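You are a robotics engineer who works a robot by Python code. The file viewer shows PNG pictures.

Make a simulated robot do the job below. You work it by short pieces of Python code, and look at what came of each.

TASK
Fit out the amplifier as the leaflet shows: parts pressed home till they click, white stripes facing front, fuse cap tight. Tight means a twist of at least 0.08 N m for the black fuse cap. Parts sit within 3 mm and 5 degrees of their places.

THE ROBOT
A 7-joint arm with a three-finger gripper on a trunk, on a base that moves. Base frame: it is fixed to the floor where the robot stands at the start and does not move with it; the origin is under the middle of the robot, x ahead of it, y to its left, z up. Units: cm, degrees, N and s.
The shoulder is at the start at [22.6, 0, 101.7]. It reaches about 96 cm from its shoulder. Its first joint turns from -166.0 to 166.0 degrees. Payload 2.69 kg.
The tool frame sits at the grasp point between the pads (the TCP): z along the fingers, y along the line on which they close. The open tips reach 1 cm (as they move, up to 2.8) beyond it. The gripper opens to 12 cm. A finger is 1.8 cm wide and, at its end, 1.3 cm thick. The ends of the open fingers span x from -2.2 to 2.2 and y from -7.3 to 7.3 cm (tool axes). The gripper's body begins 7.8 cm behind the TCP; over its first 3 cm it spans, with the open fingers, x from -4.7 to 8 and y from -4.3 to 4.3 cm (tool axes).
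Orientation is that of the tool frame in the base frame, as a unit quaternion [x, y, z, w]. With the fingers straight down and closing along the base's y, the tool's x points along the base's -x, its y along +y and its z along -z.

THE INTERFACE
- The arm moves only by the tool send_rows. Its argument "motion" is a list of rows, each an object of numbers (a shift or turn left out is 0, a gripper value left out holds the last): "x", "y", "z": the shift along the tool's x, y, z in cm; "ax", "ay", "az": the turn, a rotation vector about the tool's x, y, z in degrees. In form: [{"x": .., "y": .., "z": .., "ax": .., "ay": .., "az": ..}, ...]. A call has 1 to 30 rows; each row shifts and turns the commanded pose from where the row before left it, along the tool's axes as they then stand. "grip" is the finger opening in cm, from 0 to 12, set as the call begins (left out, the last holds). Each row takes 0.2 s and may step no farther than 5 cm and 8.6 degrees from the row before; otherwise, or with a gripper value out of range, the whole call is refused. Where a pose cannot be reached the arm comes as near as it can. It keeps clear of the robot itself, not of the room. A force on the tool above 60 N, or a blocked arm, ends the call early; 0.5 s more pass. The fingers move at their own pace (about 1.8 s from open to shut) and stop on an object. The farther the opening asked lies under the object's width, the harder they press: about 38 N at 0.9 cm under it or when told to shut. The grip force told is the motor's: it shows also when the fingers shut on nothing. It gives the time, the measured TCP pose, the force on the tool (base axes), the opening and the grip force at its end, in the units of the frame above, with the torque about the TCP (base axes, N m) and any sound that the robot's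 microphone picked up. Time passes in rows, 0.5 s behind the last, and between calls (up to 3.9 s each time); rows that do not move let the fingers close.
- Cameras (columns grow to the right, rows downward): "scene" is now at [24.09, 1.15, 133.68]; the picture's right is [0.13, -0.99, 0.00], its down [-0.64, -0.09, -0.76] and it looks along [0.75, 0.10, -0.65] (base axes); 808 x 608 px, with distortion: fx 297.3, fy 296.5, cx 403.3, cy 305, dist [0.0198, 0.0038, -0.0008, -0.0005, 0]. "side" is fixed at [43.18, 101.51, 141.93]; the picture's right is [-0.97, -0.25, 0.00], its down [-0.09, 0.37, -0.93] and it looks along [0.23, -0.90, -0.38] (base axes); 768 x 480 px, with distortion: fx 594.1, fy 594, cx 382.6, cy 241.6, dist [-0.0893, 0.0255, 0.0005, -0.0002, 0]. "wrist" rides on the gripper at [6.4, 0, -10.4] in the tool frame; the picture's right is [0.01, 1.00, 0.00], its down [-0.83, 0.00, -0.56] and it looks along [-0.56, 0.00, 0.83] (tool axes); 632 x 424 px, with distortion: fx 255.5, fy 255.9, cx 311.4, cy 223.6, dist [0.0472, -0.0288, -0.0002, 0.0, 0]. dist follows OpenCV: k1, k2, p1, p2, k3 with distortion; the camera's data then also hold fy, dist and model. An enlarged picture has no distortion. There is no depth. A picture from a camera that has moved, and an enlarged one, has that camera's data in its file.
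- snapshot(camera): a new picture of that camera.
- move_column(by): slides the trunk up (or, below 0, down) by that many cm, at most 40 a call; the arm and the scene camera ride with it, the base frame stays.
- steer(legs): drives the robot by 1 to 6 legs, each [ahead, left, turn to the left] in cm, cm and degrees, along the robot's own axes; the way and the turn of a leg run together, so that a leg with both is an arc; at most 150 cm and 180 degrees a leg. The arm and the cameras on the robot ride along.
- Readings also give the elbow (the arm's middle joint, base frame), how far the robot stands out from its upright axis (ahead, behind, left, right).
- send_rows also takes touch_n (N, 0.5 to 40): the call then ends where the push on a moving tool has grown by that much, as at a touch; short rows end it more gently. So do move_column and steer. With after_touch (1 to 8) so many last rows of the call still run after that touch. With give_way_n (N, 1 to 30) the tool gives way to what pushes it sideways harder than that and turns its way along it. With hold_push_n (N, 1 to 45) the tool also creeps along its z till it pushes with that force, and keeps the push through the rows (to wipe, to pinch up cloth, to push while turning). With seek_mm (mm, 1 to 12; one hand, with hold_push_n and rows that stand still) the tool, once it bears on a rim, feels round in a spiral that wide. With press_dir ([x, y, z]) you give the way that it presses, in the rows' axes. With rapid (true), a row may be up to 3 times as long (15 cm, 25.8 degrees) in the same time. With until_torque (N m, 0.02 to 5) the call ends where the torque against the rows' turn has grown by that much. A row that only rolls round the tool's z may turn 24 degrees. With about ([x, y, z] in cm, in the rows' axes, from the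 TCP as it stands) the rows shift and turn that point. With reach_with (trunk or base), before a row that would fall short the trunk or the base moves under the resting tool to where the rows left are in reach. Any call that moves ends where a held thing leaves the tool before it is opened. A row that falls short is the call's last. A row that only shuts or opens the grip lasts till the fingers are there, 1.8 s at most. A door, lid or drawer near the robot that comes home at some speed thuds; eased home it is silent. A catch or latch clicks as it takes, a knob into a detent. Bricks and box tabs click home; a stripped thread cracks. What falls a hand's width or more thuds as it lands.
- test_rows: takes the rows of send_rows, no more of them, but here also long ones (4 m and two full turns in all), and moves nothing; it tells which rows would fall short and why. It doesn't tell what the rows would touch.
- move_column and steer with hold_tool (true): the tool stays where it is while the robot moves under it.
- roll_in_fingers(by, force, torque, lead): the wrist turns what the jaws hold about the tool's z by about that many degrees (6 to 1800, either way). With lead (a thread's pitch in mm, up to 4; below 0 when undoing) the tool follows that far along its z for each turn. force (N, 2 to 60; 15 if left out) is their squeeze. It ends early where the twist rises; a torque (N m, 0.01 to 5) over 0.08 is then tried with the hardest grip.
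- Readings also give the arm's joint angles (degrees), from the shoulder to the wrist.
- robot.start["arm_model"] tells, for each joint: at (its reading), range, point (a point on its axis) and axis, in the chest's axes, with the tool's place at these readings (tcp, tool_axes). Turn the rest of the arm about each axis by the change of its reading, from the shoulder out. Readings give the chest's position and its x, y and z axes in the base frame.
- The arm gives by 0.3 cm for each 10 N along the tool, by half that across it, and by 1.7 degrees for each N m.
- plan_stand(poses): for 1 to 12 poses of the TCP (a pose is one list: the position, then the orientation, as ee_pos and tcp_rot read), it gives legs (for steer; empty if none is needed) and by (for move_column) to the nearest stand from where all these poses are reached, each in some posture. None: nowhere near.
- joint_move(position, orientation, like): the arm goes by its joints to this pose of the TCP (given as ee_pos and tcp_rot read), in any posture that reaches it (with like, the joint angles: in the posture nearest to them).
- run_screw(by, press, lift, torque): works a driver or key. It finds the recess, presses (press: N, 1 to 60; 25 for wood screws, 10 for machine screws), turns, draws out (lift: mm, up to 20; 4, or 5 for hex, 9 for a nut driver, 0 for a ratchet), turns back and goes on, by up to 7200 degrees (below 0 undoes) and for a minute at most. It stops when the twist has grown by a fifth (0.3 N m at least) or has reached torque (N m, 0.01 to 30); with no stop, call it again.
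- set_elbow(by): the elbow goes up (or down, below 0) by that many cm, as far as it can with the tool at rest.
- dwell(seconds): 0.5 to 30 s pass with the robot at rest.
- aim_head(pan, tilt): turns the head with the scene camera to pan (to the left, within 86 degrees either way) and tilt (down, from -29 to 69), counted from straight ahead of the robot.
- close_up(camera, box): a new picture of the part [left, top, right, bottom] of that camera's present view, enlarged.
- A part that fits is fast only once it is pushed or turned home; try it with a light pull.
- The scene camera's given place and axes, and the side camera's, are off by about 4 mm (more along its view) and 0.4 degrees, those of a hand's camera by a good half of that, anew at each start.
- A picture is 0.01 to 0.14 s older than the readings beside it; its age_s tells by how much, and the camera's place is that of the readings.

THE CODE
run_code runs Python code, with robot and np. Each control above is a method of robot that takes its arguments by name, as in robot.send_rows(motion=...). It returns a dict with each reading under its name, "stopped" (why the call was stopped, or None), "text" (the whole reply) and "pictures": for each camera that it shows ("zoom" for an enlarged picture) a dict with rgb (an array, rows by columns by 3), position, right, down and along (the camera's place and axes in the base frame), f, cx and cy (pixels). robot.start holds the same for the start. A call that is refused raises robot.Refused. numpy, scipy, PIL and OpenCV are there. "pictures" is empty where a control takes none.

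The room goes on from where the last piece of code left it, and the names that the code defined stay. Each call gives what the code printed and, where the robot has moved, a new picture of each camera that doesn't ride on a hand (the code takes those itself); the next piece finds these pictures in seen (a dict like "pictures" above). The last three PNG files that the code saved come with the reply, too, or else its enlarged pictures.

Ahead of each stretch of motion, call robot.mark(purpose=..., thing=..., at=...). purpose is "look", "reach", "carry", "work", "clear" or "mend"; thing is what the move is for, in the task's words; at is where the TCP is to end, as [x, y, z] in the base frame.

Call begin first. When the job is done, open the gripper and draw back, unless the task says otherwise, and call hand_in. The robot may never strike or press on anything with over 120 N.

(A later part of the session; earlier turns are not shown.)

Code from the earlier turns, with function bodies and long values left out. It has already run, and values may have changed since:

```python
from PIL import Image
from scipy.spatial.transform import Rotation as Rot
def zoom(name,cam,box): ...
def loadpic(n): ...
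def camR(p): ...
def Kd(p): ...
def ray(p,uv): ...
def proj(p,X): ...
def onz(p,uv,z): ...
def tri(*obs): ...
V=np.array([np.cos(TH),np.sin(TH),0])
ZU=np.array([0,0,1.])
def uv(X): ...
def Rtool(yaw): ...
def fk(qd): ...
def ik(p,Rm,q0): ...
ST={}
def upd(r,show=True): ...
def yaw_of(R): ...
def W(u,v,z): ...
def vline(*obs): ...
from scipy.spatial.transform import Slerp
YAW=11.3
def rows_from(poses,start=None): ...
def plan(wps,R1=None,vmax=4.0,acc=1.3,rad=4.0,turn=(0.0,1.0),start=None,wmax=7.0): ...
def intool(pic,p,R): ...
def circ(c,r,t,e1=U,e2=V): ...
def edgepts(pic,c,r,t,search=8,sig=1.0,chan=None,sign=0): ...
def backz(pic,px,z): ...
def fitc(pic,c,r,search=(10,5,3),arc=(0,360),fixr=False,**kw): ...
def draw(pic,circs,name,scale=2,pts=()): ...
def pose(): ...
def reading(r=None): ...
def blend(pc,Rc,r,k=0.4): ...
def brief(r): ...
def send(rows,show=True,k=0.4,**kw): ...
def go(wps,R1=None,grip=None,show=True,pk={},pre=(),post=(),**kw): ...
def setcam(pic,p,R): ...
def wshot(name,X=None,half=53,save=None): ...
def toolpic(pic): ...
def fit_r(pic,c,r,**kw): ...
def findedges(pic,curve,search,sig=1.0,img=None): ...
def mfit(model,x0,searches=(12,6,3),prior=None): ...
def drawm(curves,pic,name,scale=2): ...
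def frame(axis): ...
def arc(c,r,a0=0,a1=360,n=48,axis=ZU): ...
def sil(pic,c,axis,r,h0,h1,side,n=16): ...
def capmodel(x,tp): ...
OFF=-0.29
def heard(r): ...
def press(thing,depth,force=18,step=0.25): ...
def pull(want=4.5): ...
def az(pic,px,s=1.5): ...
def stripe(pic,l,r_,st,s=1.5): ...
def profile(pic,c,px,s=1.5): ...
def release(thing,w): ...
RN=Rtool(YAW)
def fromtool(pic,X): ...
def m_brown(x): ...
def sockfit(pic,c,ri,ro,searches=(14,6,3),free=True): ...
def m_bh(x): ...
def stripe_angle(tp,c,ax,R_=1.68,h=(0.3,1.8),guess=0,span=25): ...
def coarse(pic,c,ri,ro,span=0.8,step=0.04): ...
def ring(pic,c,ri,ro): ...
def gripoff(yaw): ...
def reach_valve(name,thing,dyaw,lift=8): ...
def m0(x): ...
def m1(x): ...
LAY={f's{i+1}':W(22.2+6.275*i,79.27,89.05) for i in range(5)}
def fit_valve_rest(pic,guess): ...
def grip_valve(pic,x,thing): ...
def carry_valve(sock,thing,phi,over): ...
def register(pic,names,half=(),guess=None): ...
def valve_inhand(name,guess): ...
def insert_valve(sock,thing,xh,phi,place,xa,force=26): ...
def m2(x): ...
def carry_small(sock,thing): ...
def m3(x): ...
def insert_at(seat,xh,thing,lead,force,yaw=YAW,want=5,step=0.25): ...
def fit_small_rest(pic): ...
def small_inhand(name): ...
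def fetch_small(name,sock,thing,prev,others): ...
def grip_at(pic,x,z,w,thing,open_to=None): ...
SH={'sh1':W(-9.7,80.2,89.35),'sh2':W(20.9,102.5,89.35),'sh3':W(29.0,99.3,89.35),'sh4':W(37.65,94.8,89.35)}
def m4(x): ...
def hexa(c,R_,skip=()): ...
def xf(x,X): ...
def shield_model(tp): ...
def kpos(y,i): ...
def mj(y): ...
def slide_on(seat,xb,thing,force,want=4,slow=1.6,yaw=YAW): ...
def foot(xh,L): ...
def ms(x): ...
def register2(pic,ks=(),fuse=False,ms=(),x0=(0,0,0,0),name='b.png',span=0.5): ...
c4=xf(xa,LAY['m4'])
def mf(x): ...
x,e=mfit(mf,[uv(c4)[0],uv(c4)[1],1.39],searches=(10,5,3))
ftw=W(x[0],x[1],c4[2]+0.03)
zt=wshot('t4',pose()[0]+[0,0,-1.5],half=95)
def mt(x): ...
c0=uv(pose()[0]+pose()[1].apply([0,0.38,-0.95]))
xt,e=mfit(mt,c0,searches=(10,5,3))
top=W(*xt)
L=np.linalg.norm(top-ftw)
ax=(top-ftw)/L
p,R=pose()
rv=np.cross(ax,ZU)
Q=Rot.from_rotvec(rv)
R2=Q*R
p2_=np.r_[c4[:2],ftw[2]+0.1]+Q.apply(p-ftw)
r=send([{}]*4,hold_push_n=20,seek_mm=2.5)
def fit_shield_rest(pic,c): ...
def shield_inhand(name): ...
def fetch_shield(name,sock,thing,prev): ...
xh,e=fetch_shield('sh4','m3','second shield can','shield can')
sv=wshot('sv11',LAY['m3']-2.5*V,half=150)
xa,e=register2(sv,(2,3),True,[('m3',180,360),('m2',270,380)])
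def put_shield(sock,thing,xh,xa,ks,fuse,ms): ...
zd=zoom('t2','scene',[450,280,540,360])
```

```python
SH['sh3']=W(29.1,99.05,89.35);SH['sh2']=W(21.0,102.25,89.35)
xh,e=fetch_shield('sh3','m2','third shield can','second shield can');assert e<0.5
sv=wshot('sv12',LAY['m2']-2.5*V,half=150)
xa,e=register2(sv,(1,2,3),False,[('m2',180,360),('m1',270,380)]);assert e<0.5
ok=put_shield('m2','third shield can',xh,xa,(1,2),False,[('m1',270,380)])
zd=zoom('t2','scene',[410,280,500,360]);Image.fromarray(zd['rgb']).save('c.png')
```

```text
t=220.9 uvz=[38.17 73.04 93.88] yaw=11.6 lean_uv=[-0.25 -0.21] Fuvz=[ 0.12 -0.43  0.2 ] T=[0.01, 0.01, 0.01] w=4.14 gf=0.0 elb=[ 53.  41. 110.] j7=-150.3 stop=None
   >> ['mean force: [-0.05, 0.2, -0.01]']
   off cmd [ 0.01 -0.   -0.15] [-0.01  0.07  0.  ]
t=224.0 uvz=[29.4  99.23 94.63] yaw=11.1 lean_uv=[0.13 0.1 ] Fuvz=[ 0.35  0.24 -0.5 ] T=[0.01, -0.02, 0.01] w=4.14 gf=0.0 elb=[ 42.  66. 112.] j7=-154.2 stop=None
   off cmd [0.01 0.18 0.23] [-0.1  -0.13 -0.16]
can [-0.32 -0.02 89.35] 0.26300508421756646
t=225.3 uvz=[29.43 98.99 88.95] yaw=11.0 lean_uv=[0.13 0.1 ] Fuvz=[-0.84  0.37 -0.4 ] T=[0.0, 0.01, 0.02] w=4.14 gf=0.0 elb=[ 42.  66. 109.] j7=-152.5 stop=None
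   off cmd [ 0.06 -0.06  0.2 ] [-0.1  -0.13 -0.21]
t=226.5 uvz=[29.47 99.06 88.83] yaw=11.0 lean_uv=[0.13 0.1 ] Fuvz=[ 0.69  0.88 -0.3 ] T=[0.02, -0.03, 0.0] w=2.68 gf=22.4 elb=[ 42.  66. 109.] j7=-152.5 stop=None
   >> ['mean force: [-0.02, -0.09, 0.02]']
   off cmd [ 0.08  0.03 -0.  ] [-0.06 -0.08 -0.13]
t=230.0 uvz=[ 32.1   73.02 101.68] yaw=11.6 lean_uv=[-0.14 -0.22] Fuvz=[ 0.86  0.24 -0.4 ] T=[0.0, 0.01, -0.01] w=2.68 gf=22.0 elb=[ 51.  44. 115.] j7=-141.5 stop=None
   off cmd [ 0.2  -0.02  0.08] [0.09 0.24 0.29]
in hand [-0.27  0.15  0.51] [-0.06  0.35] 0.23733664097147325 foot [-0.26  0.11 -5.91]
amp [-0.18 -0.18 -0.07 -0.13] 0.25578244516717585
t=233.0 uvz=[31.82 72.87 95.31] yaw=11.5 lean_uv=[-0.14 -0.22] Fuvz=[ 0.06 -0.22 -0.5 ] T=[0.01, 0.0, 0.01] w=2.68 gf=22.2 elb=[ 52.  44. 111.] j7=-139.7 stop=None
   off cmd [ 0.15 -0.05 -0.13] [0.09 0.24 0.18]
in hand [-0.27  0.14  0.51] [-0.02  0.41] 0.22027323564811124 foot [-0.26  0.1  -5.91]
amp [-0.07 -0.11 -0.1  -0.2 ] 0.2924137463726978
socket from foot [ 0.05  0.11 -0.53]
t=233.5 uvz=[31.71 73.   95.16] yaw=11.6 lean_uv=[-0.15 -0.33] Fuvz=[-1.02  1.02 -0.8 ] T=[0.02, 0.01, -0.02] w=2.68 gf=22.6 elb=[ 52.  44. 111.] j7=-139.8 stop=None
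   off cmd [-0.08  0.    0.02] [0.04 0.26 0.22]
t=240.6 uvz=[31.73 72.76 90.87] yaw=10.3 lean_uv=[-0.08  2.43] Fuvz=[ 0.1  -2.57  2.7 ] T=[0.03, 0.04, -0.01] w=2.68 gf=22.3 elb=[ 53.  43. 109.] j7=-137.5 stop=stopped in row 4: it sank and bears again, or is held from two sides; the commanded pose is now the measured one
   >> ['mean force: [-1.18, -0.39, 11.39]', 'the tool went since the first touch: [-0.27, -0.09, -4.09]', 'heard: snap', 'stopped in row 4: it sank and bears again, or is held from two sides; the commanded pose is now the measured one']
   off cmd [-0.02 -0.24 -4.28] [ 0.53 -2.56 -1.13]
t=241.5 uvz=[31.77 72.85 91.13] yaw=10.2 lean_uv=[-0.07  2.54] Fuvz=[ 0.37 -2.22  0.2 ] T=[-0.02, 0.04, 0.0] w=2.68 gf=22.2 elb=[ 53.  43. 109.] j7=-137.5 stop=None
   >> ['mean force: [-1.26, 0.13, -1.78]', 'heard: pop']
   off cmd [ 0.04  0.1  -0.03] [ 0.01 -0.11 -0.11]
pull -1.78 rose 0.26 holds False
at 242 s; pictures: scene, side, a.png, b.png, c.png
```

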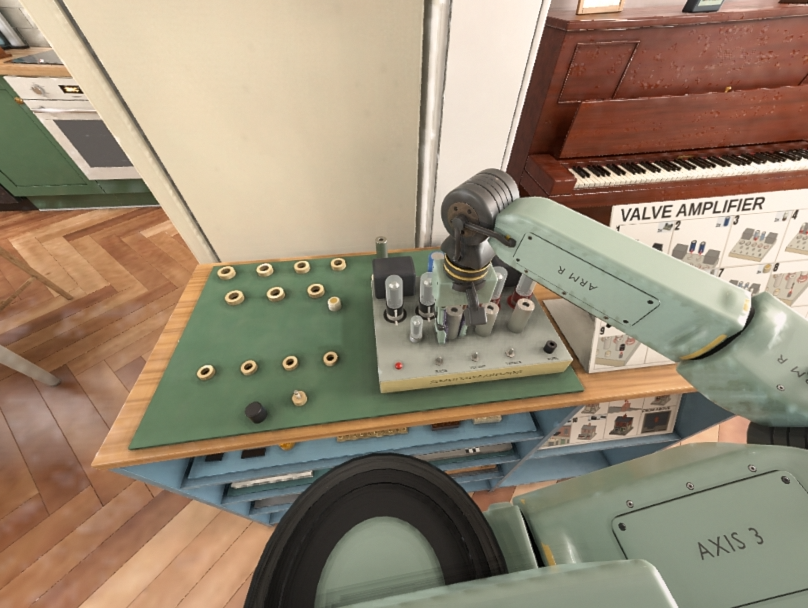

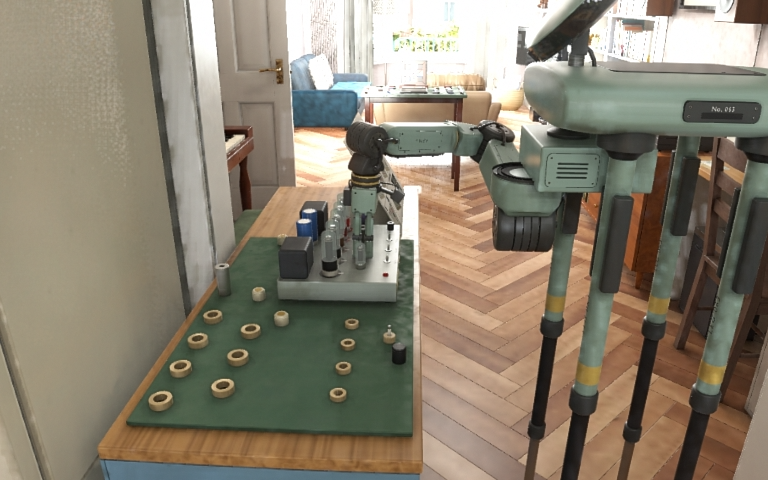

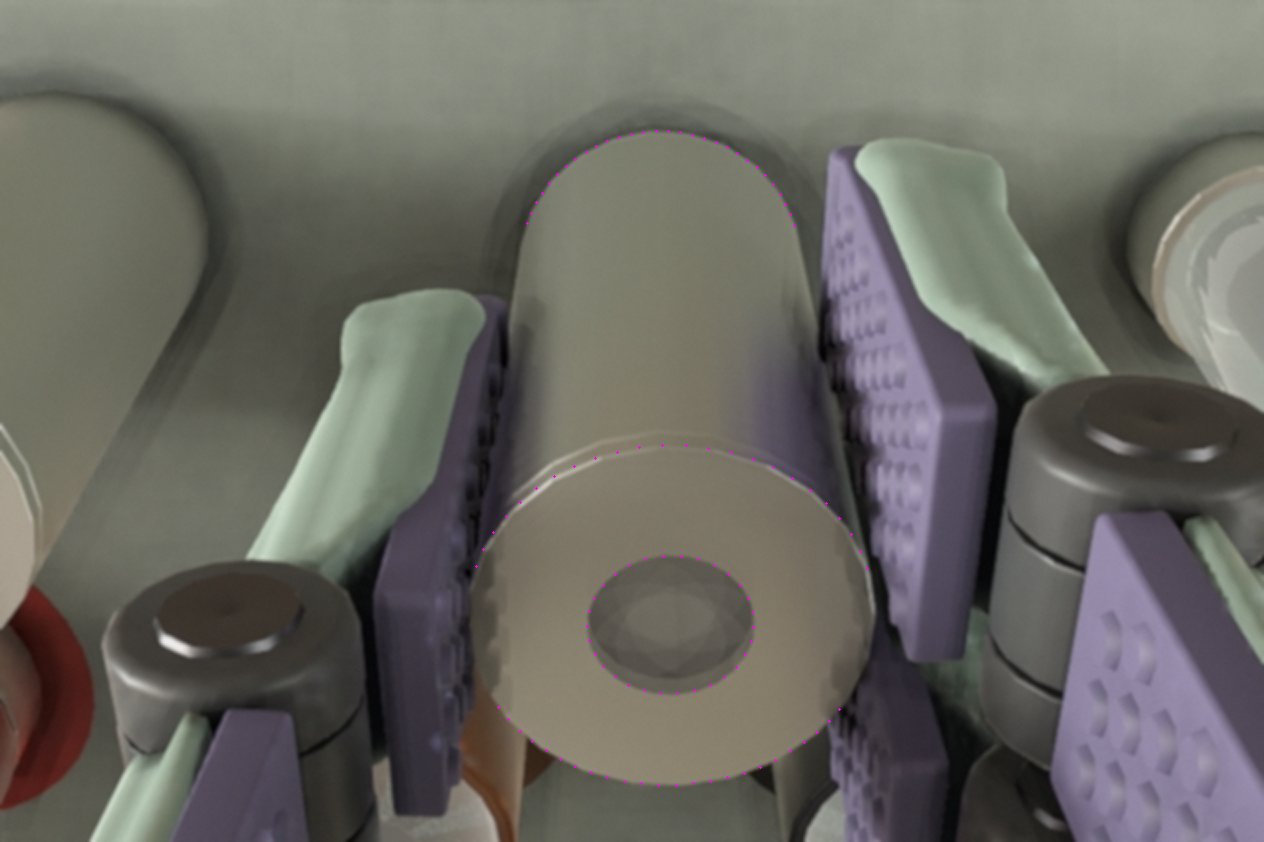

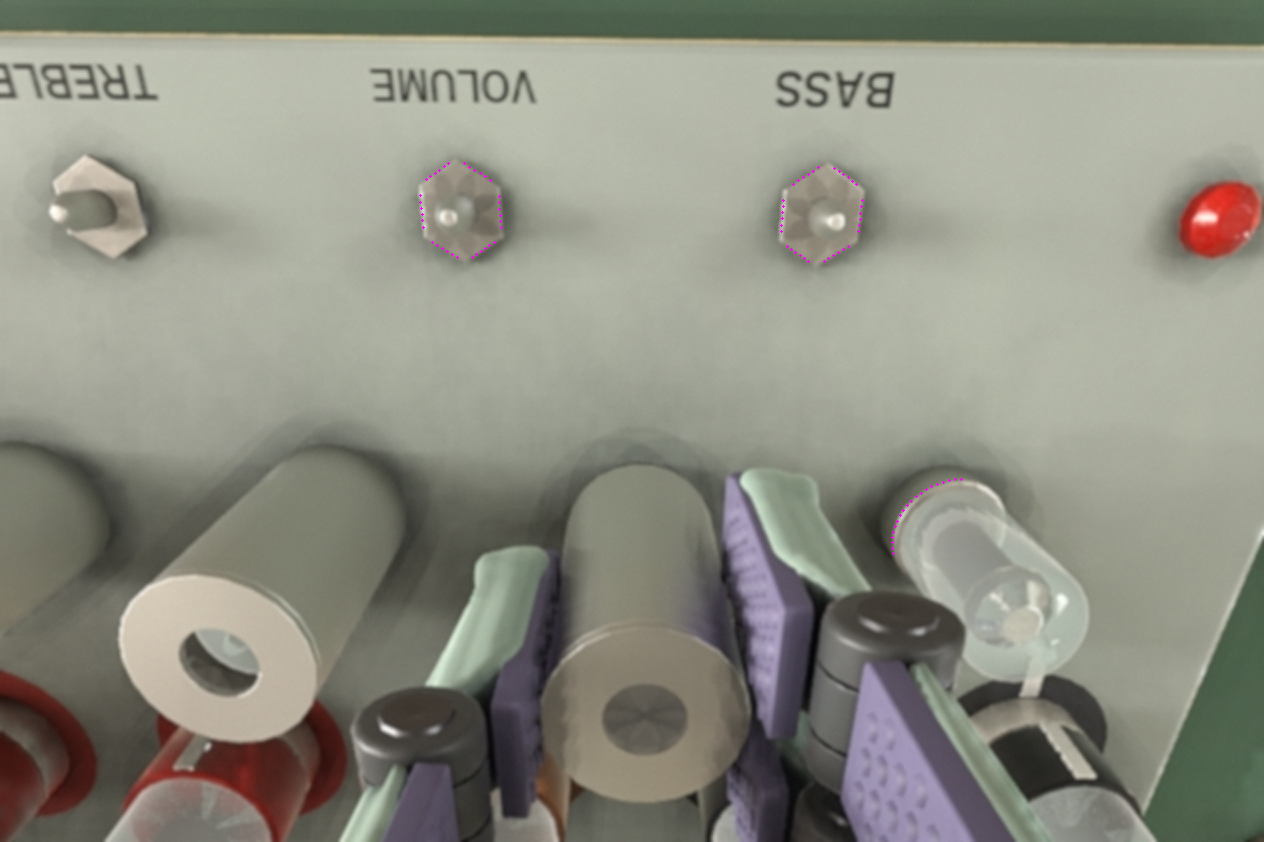

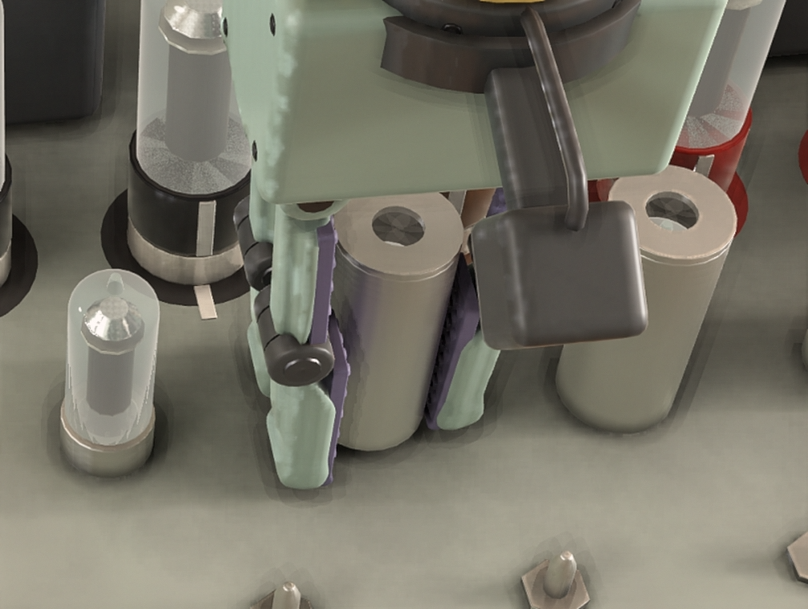

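```python
z=wshot('t7',pose()[0]+[0,0,0.5],half=150,save='a.png')
zd=zoom('t1','side',[335,215,395,275]);Image.fromarray(zd['rgb']).save('c.png')
zd=zoom('t2','scene',[425,295,480,345]);Image.fromarray(zd['rgb']).save('b.png')
```

```text
at 242 s; pictures: a.png, c.png, b.png
```

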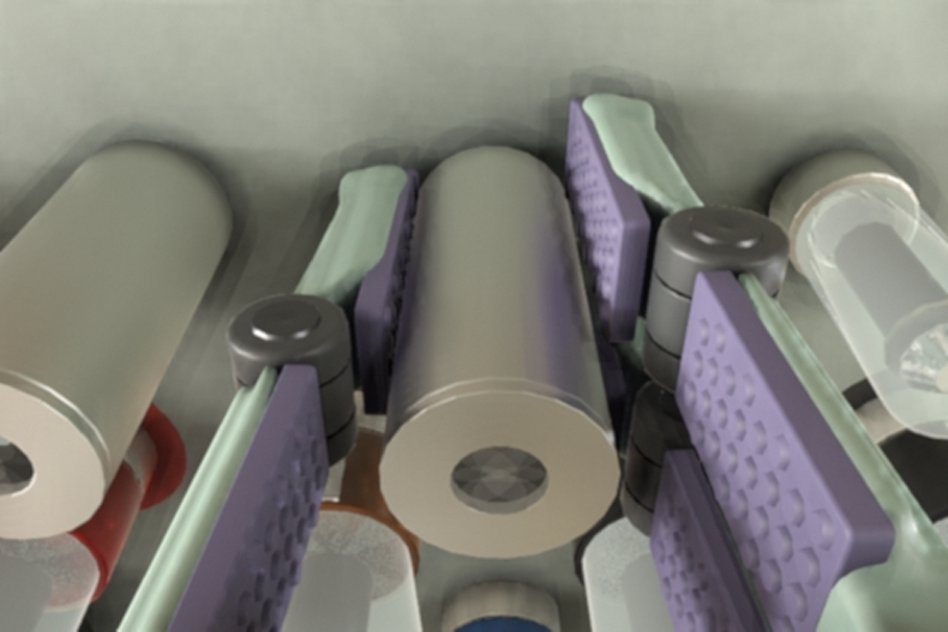

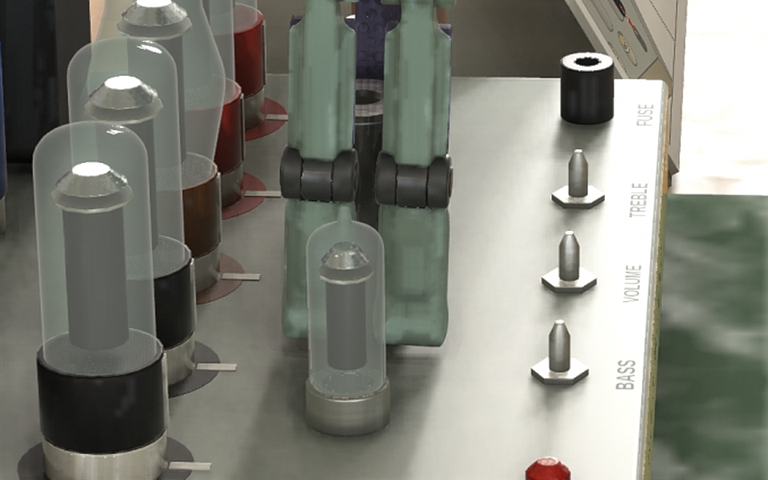

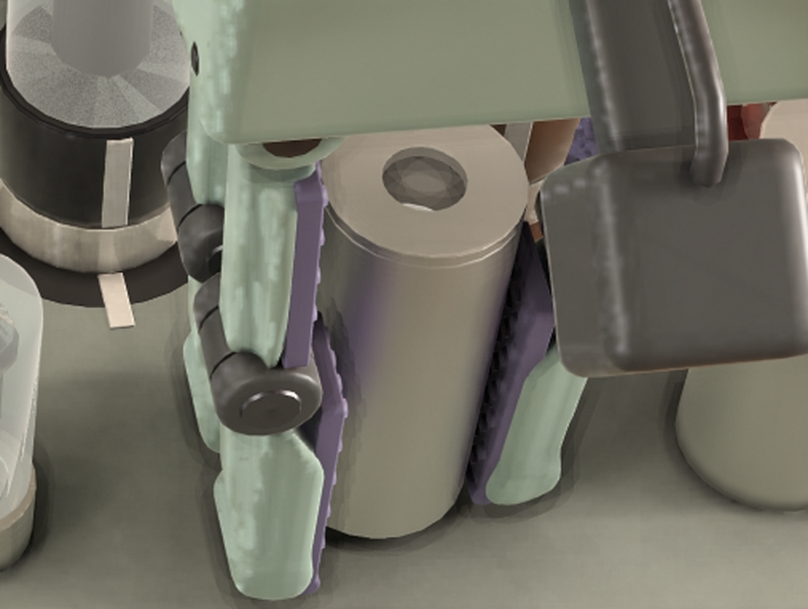

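```python
T=W(31.75,72.98,94.0)
robot.mark(purpose='mend',thing='third shield can',at=list(T))
send([{}],grip=3.9)
go([T],Rtool(YAW),pk=dict(vmax=1.5,acc=0.8))
xh,e=shield_inhand('t8')
sv=wshot('t9',LAY['m2']-2.3*V,half=185);xa,e2=register2(sv,(1,2),False,[('m1',270,380)],x0=(-0.1,-0.1,-0.1,0),span=0.4)
p,R=pose();f_=p+(R*RN.inv()).apply(W(*foot(xh,6.42)));print('foot from socket top',uv(f_-xf(xa,LAY['m2'])))
zd=zoom('t2','scene',[425,295,480,345]);Image.fromarray(zd['rgb']).save('c.png')
```

```text
t=242.3 uvz=[31.77 72.86 91.15] yaw=10.2 lean_uv=[-0.07  2.54] Fuvz=[ 0.33 -0.88 -0.3 ] T=[0.03, 0.04, 0.02] w=3.91 gf=0.2 elb=[ 53.  43. 109.] j7=-137.5 stop=None
   >> ['mean force: [-0.52, -0.24, -0.28]']
   off cmd [0.02 0.07 0.  ] [ 0.01 -0.07 -0.07]
t=243.6 uvz=[31.83 72.96 93.95] yaw=11.4 lean_uv=[-0.08  0.35] Fuvz=[-0.82  0.47 -0.5 ] T=[0.03, -0.01, -0.01] w=3.91 gf=0.1 elb=[ 52.  44. 111.] j7=-139.1 stop=None
   off cmd [ 0.08 -0.02 -0.05] [ 0.15 -0.33  0.06]
in hand [-0.29  0.1   0.52] [0.03 0.15] 0.27255228532079673 foot [-0.29  0.09 -5.9 ]
amp [-0.11 -0.16 -0.1  -0.01] 0.44080337326157254
foot from socket top [-0.    0.04 -0.87]
at 244 s; pictures: scene, side, a.png, b.png, c.png
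```

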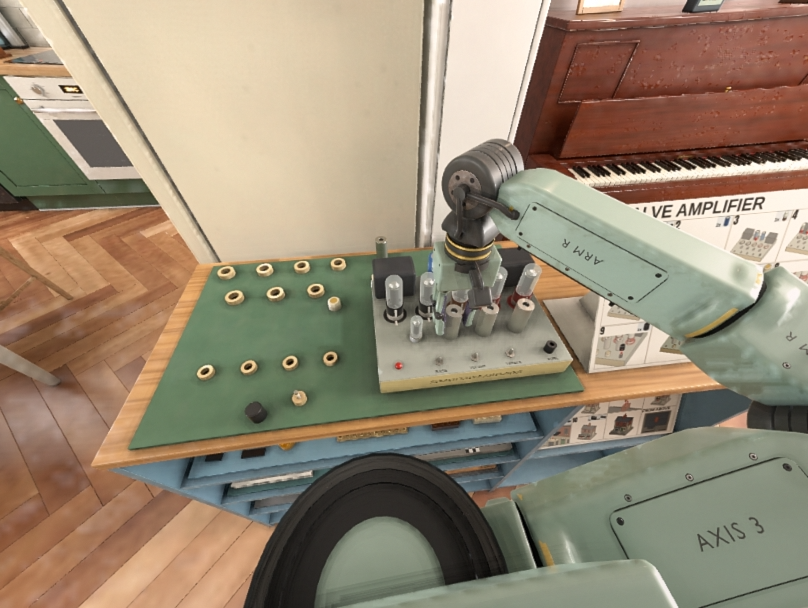

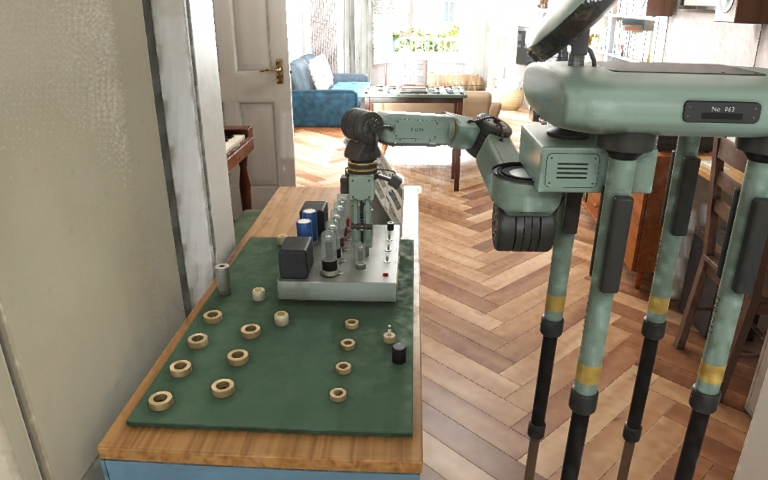

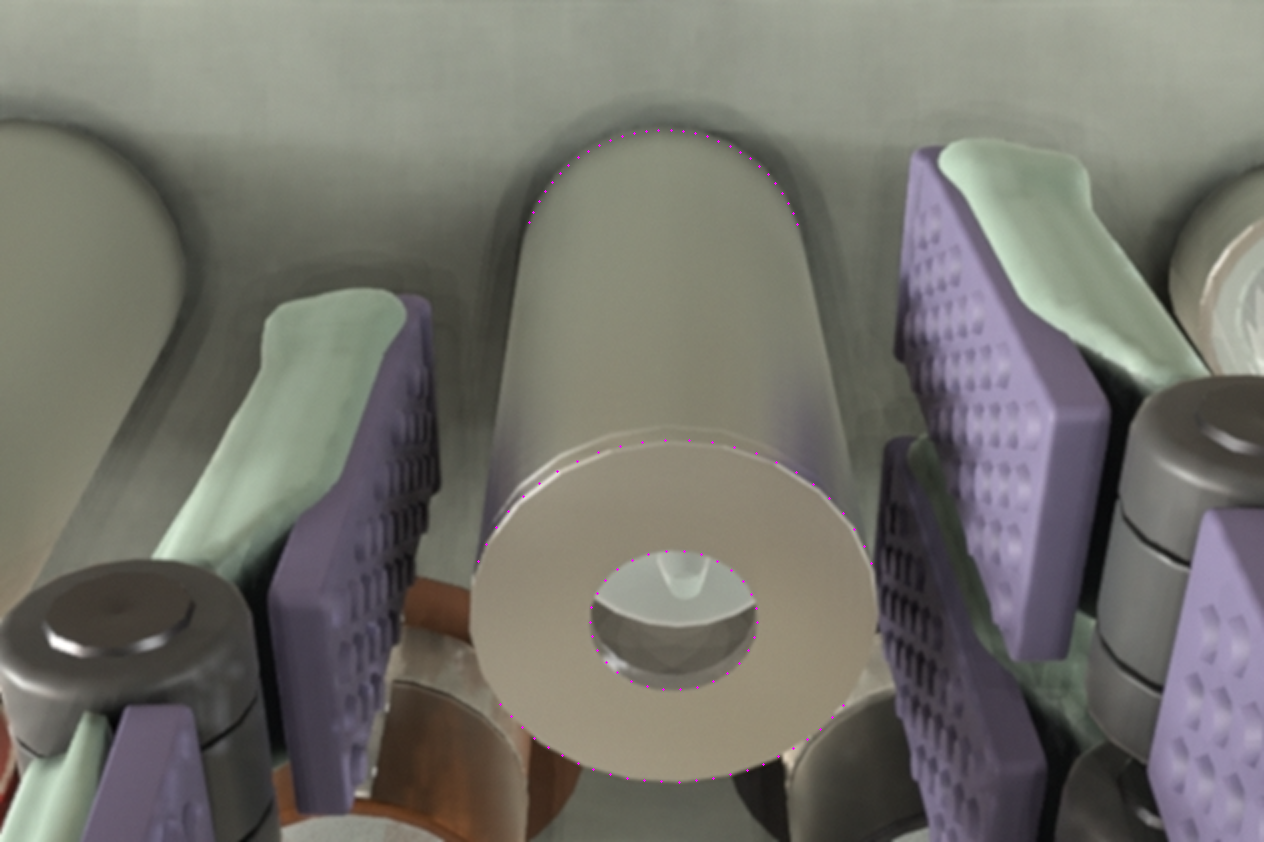

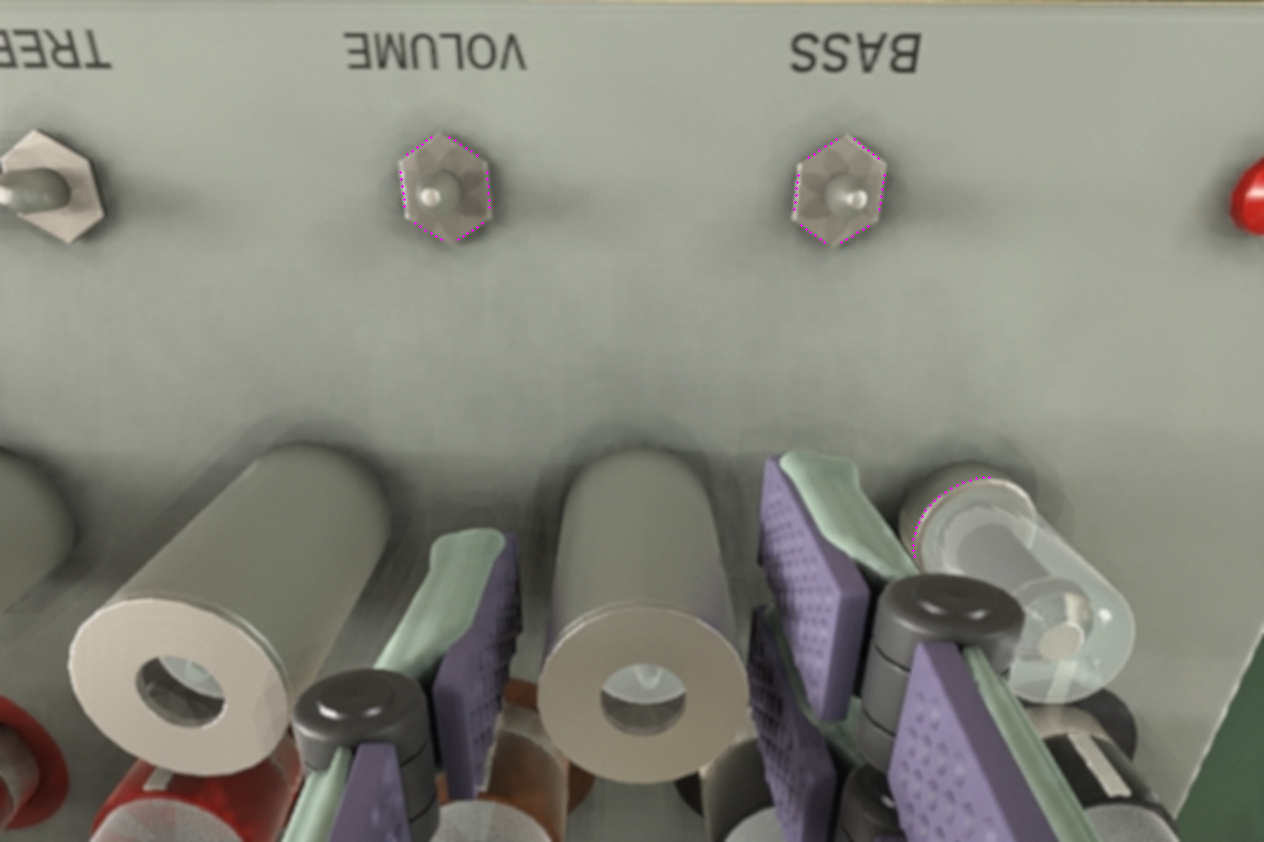

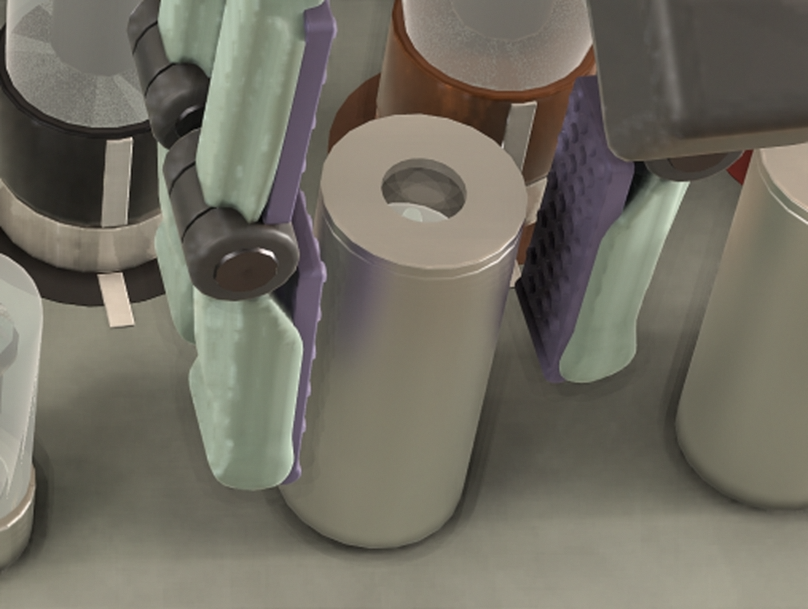

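```python
send([{}],grip=1.7)
r=press('third shield can',0.3,force=18,step=0.2)
ok=pull(4)
zd=zoom('t2','scene',[425,295,480,345]);Image.fromarray(zd['rgb']).save('c.png')
```

```text
t=244.5 uvz=[31.83 72.96 93.96] yaw=11.4 lean_uv=[-0.08  0.35] Fuvz=[-0.27  0.16  0.7 ] T=[0.03, 0.0, 0.02] w=2.72 gf=33.7 elb=[ 52.  44. 111.] j7=-139.1 stop=None
   >> ['mean force: [0.17, -0.18, -0.17]']
   off cmd [ 0.05 -0.01 -0.02] [ 0.09 -0.2   0.04]
t=246.1 uvz=[31.78 72.92 93.82] yaw=11.2 lean_uv=[-0.21  0.25] Fuvz=[-0.55 -2.75  0.  ] T=[0.01, 0.01, 0.01] w=2.72 gf=34.1 elb=[ 53.  44. 110.] j7=-139.0 stop=stopped in row 5: the force on the tool changed by as much as was asked; the commanded pose now lies on the row's line, as far along as the tool got
   >> ['heard: snap', "stopped in row 5: the force on the tool changed by as much as was asked; the commanded pose now lies on the row's line, as far along as the tool got"]
   off cmd [-0.02 -0.06  1.45] [ 0.16  0.01 -0.09]
t=247.1 uvz=[31.74 72.82 94.1 ] yaw=11.2 lean_uv=[-0.07  0.47] Fuvz=[-0.55 -0.2   0.3 ] T=[0.03, -0.01, -0.02] w=2.72 gf=33.5 elb=[ 52.  44. 111.] j7=-139.0 stop=None
   >> ['mean force: [-0.3, -0.29, -0.03]', 'heard: pop']
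   off cmd [-0.04 -0.09  0.11] [-0.09 -0.24 -0.  ]
pull -0.03 rose 0.28 holds False
at 247 s; pictures: scene, side, c.png
```

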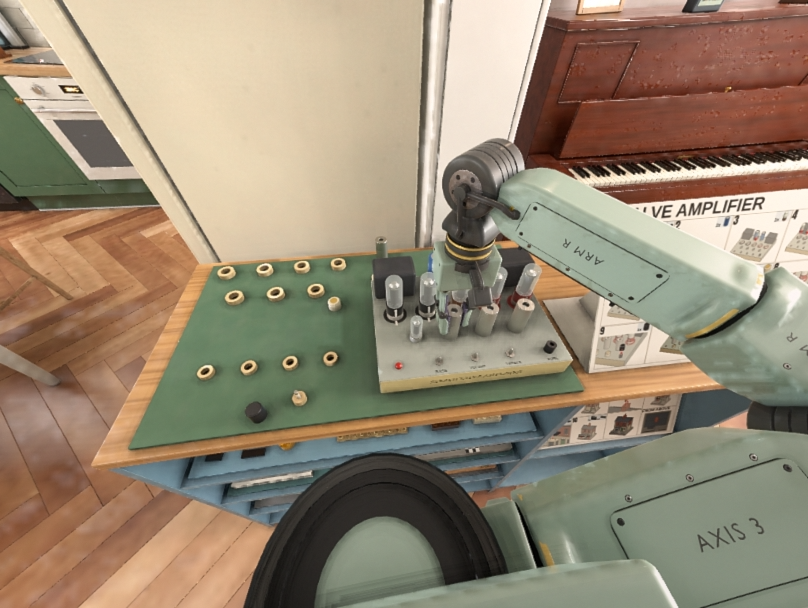

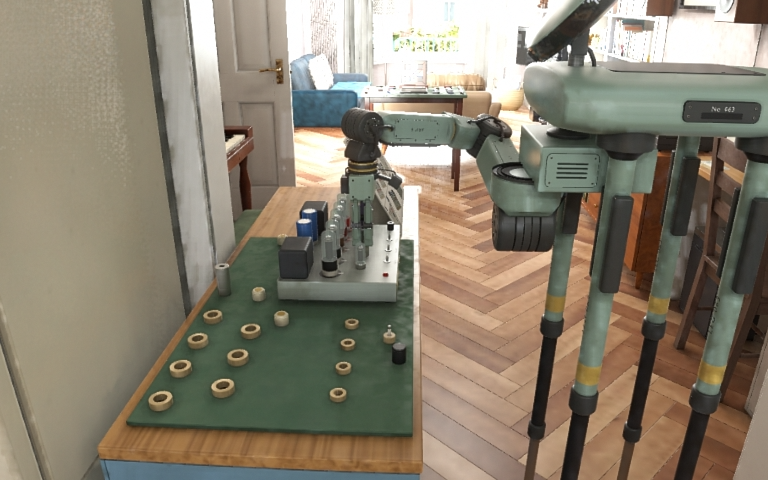

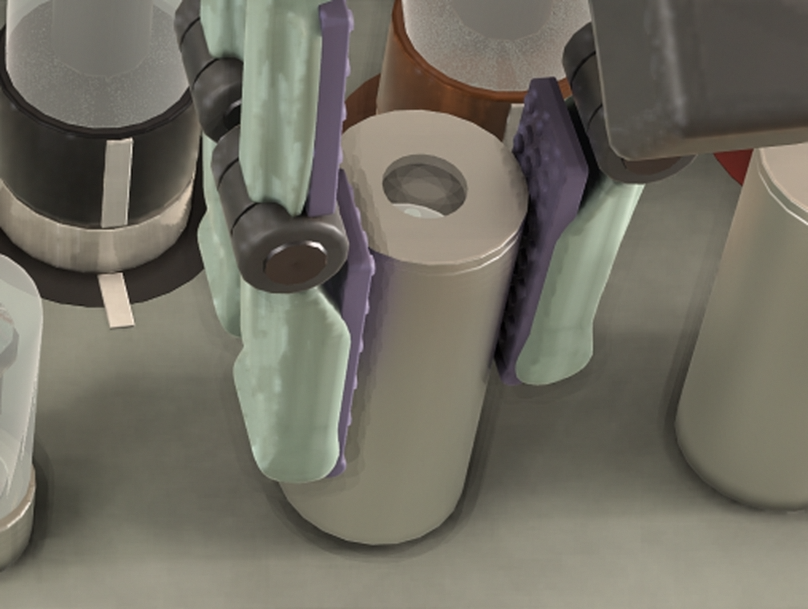

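```python
p=pose()[0];robot.mark(purpose='mend',thing='third shield can',at=list(p-[0,0,0.3]))
send([dict(z=-0.35),dict(z=-0.5),dict(z=-0.35)])
r=send([dict(z=0.25)]*11,touch_n=16)
if heard(r):
    z0=ST['ee_pos'][2]
    r=send([dict(z=-0.04)]*8,touch_n=3);print('rose',ST['ee_pos'][2]-z0)
zd=zoom('t2','scene',[425,295,480,345]);Image.fromarray(zd['rgb']).save('c.png')
```

```text
t=247.9 uvz=[31.78 72.96 95.16] yaw=11.4 lean_uv=[-0.08  0.35] Fuvz=[-0.49  0.1  -1.  ] T=[0.03, 0.02, -0.01] w=2.72 gf=34.0 elb=[ 53.  44. 111.] j7=-139.1 stop=None
   off cmd [ 0.01  0.09 -0.08] [-0.07 -0.03  0.11]
t=249.5 uvz=[31.69 73.08 94.79] yaw=11.2 lean_uv=[-0.08  0.35] Fuvz=[ 0.71 -0.55  0.2 ] T=[0.01, -0.05, 0.04] w=2.72 gf=33.8 elb=[ 52.  44. 111.] j7=-139.0 stop=stopped in row 6: the force on the tool changed by as much as was asked; the commanded pose now lies on the row's line, as far along as the tool got
   >> ["stopped in row 6: the force on the tool changed by as much as was asked; the commanded pose now lies on the row's line, as far along as the tool got"]
   off cmd [-0.08  0.15  2.33] [-0.04 -0.02 -0.05]
at 250 s; pictures: scene, side, c.png
```

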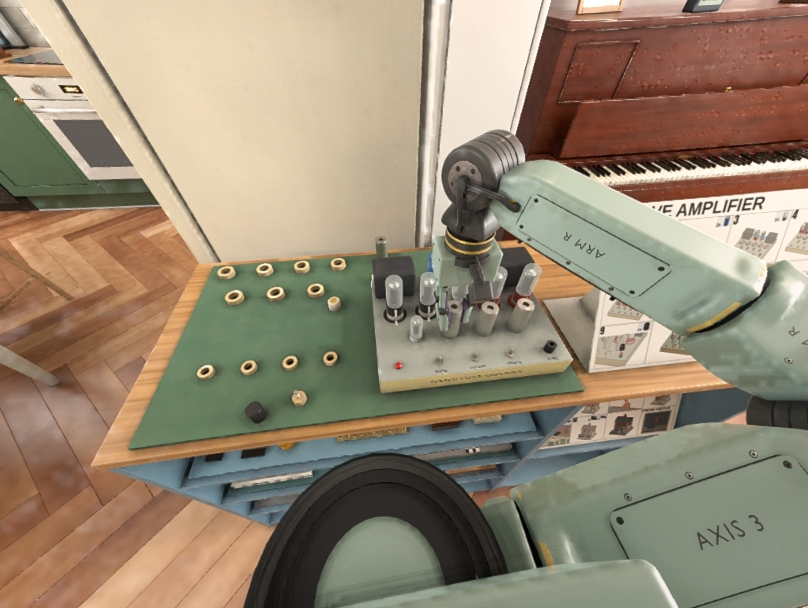

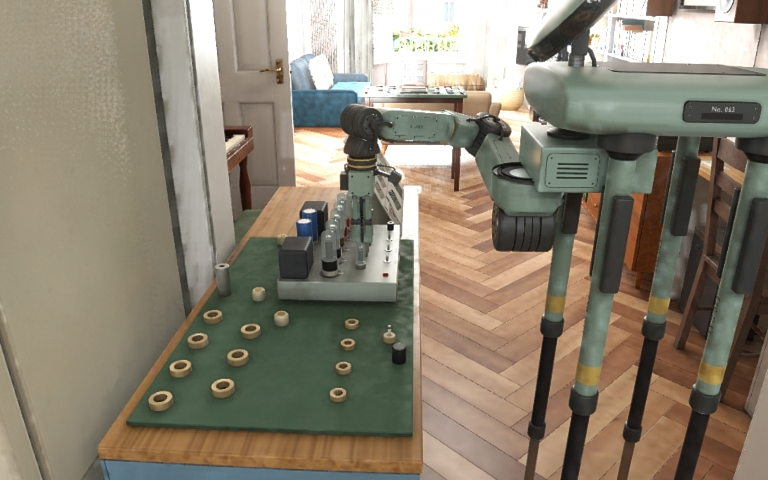

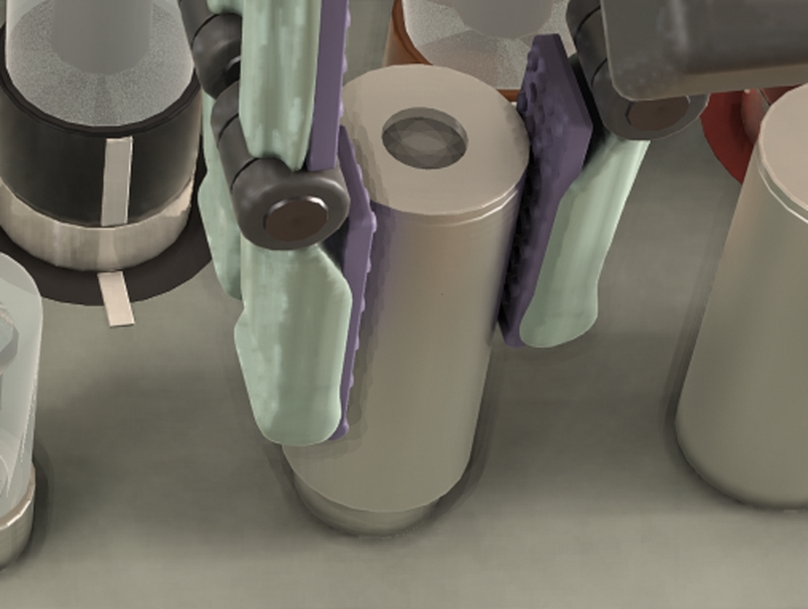

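```python
def foot_offset(sock,ks,ms,x0=(-0.1,-0.1,-0.1,0)):
    xh,e=shield_inhand('t8')
    sv=wshot('t9',LAY[sock]-2.3*V,half=185);xa,e2=register2(sv,ks,False,ms,x0=x0,span=0.4)
    p,R=pose();d=xf(xa,LAY[sock])-(p+(R*RN.inv()).apply(W(*foot(xh,6.42))));print('socket from foot',uv(d));return d,max(e,e2)
d,e=foot_offset('m2',(1,2),[('m1',270,380)]);assert e<0.55 and np.linalg.norm(d[:2])<0.35
p,R=pose()
send(rows_from([(p+np.r_[d[:2]*1.0,0.12],R)]))
d,e=foot_offset('m2',(1,2),[('m1',270,380)])
```

```text
in hand [-0.3   0.2   0.59] [-0.41  1.93] 0.23011626162626256 foot [-0.25 -0.02 -5.83]
amp [-0.15 -0.06 -0.16 -0.05] 0.27246908301802125
socket from foot [ 0.02  0.03 -0.07]
t=250.0 uvz=[31.77 73.04 94.97] yaw=11.2 lean_uv=[-0.08  0.35] Fuvz=[ 0.43  0.63 -0.2 ] T=[0.0, 0.01, 0.0] w=2.72 gf=33.5 elb=[ 52.  44. 111.] j7=-139.2 stop=None
   off cmd [ 0.05 -0.07  0.06] [-0. -0. -0.]
in hand [-0.3   0.2   0.58] [-0.4   1.94] 0.2258403564088682 foot [-0.25 -0.02 -5.83]
amp [-0.2  -0.05 -0.1  -0.04] 0.2697262443532016
socket from foot [-0.08  0.04 -0.16]
at 250 s; pictures: scene, side, a.png, b.png
```

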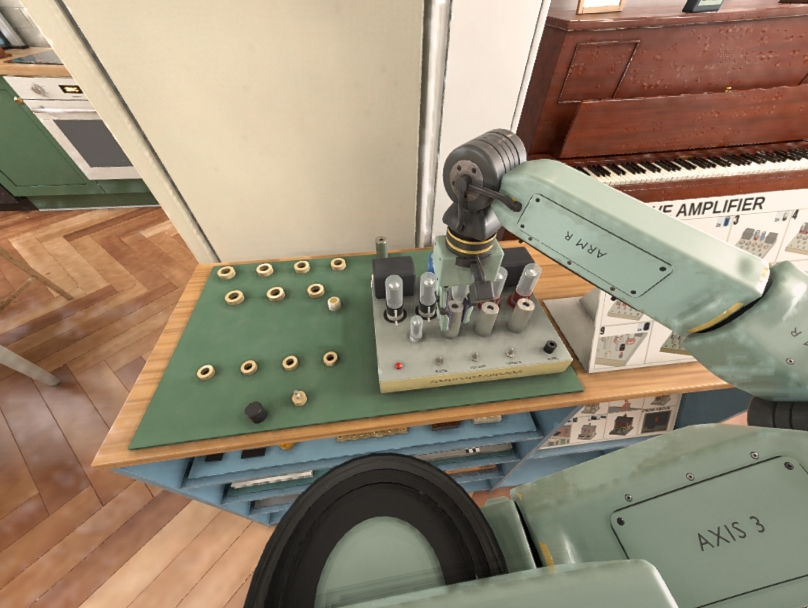

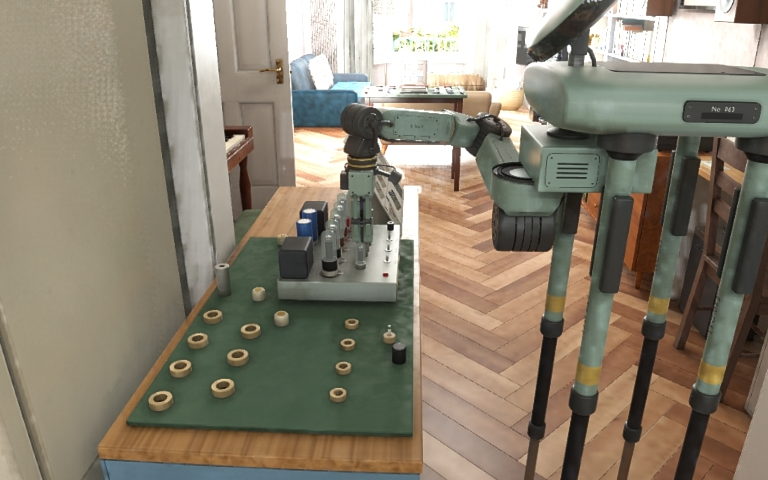

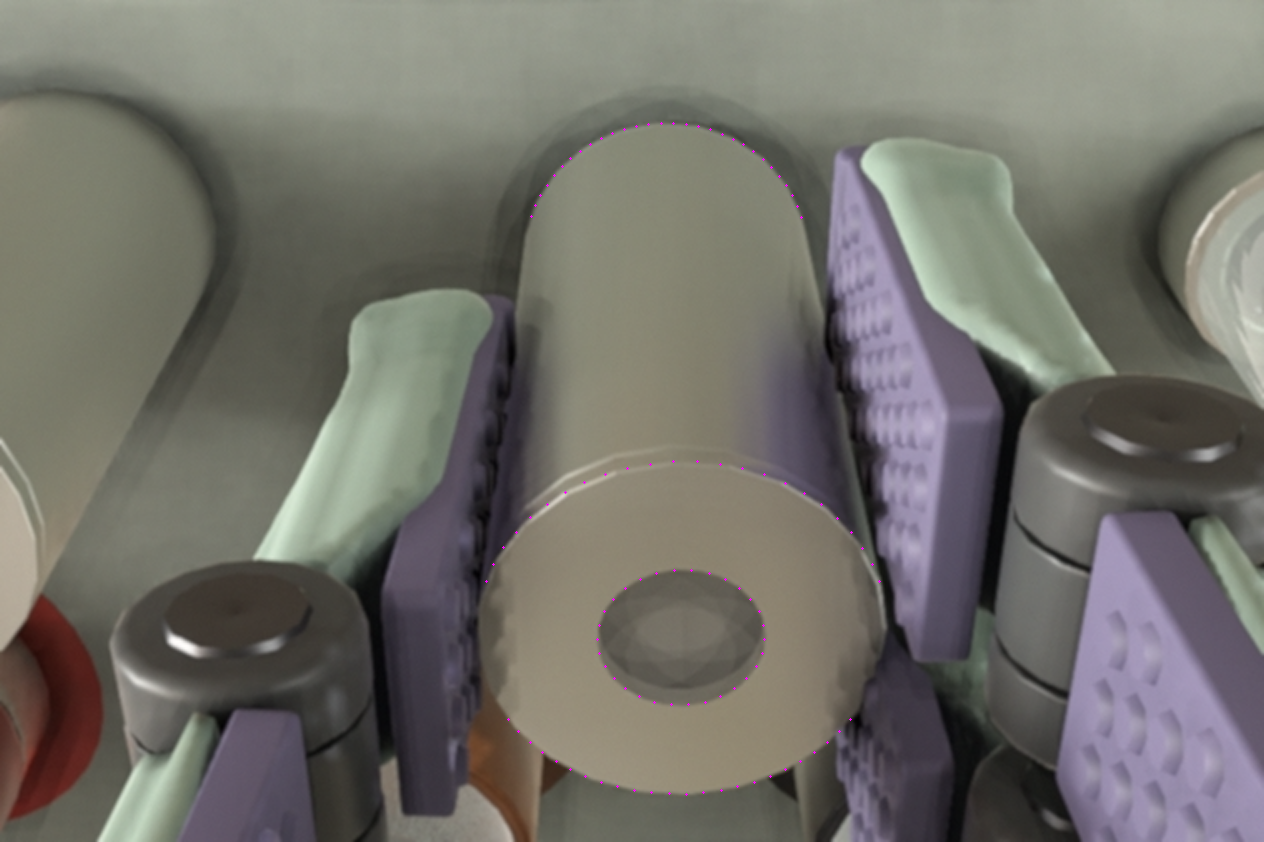

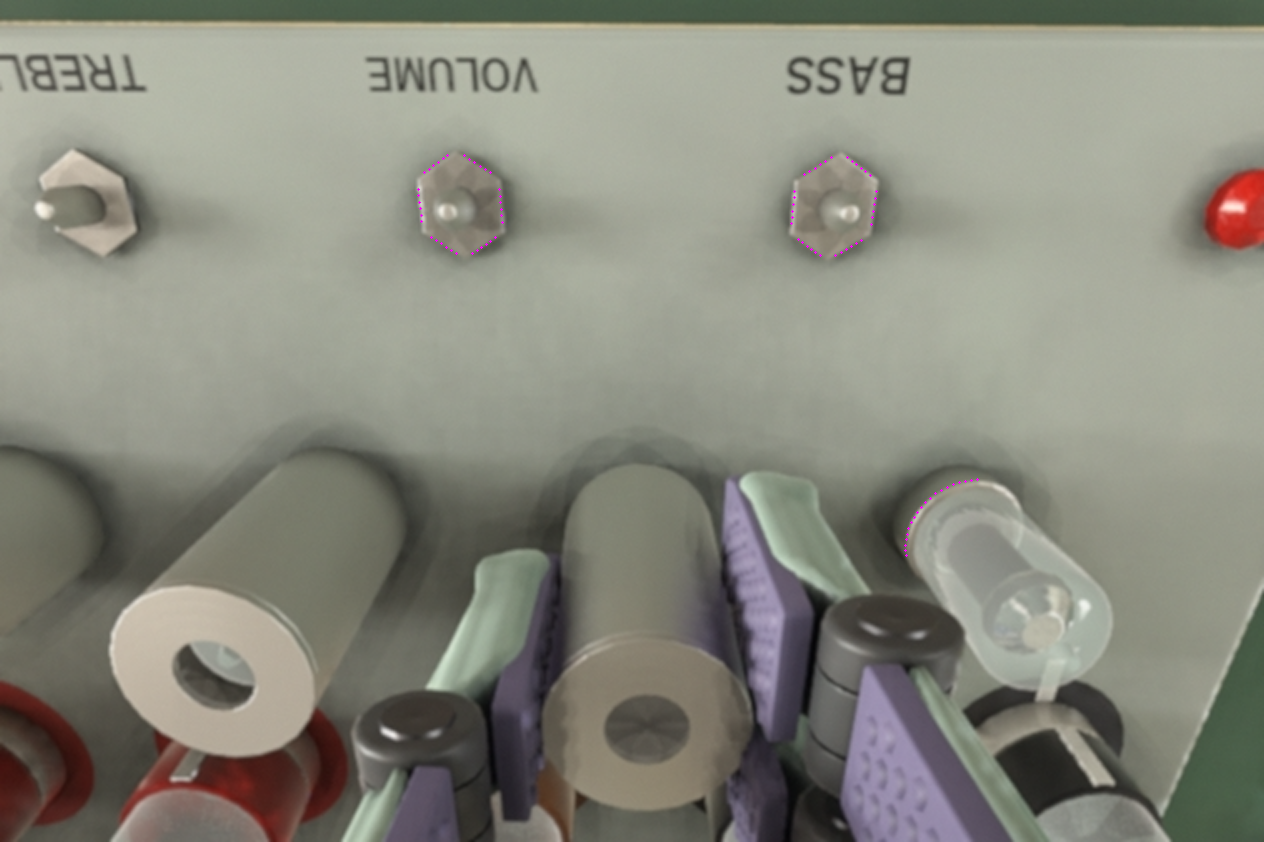

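```python
p,R=pose();ft=np.array([0,0.25,5.83]);F0=p+R.apply(ft)
R2=R*Rot.from_euler('y',-1.5,degrees=True);F1=F0+W(-0.06,-0.04,0)
send(rows_from([(F1-R2.apply(ft),R2)]))
d,e=foot_offset('m2',(1,2),[('m1',270,380)])
r=send([{}]*4,hold_push_n=18,seek_mm=2.5)
zd=zoom('t2','scene',[425,295,480,345]);Image.fromarray(zd['rgb']).save('c.png')
```

```text
t=250.7 uvz=[31.76 72.81 94.87] yaw=11.1 lean_uv=[0.05 1.61] Fuvz=[-0.2   0.04  1.  ] T=[0.04, -0.02, -0.01] w=2.72 gf=33.9 elb=[ 52.  44. 111.] j7=-138.8 stop=None
   off cmd [ 0.09 -0.08 -0.06] [-0.17  0.22 -0.11]
in hand [-0.3   0.2   0.58] [-0.41  1.94] 0.2341893828119606 foot [-0.25 -0.01 -5.84]
amp [-0.11 -0.12 -0.15 -0.13] 0.2571398331131659
socket from foot [ 0.02  0.06 -0.17]
t=253.2 uvz=[31.81 72.94 93.71] yaw=11.1 lean_uv=[-0.39  1.88] Fuvz=[-0.1  -2.53  3.1 ] T=[-0.04, 0.06, 0.0] w=2.72 gf=33.7 elb=[ 53.  43. 110.] j7=-138.8 stop=stopped in row 4: it sank and bears again, or is held from two sides; the commanded pose is now the measured one
   >> ['mean force: [0.19, -0.44, 5.01]', 'the tool went since the first touch: [0.03, -0.08, -0.09]', 'heard: snap', 'stopped in row 4: it sank and bears again, or is held from two sides; the commanded pose is now the measured one']
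   off cmd [ 0.1   0.08 -1.2 ] [ 0.38 -0.05 -0.06]
at 253 s; pictures: scene, side, a.png, b.png, c.png
```

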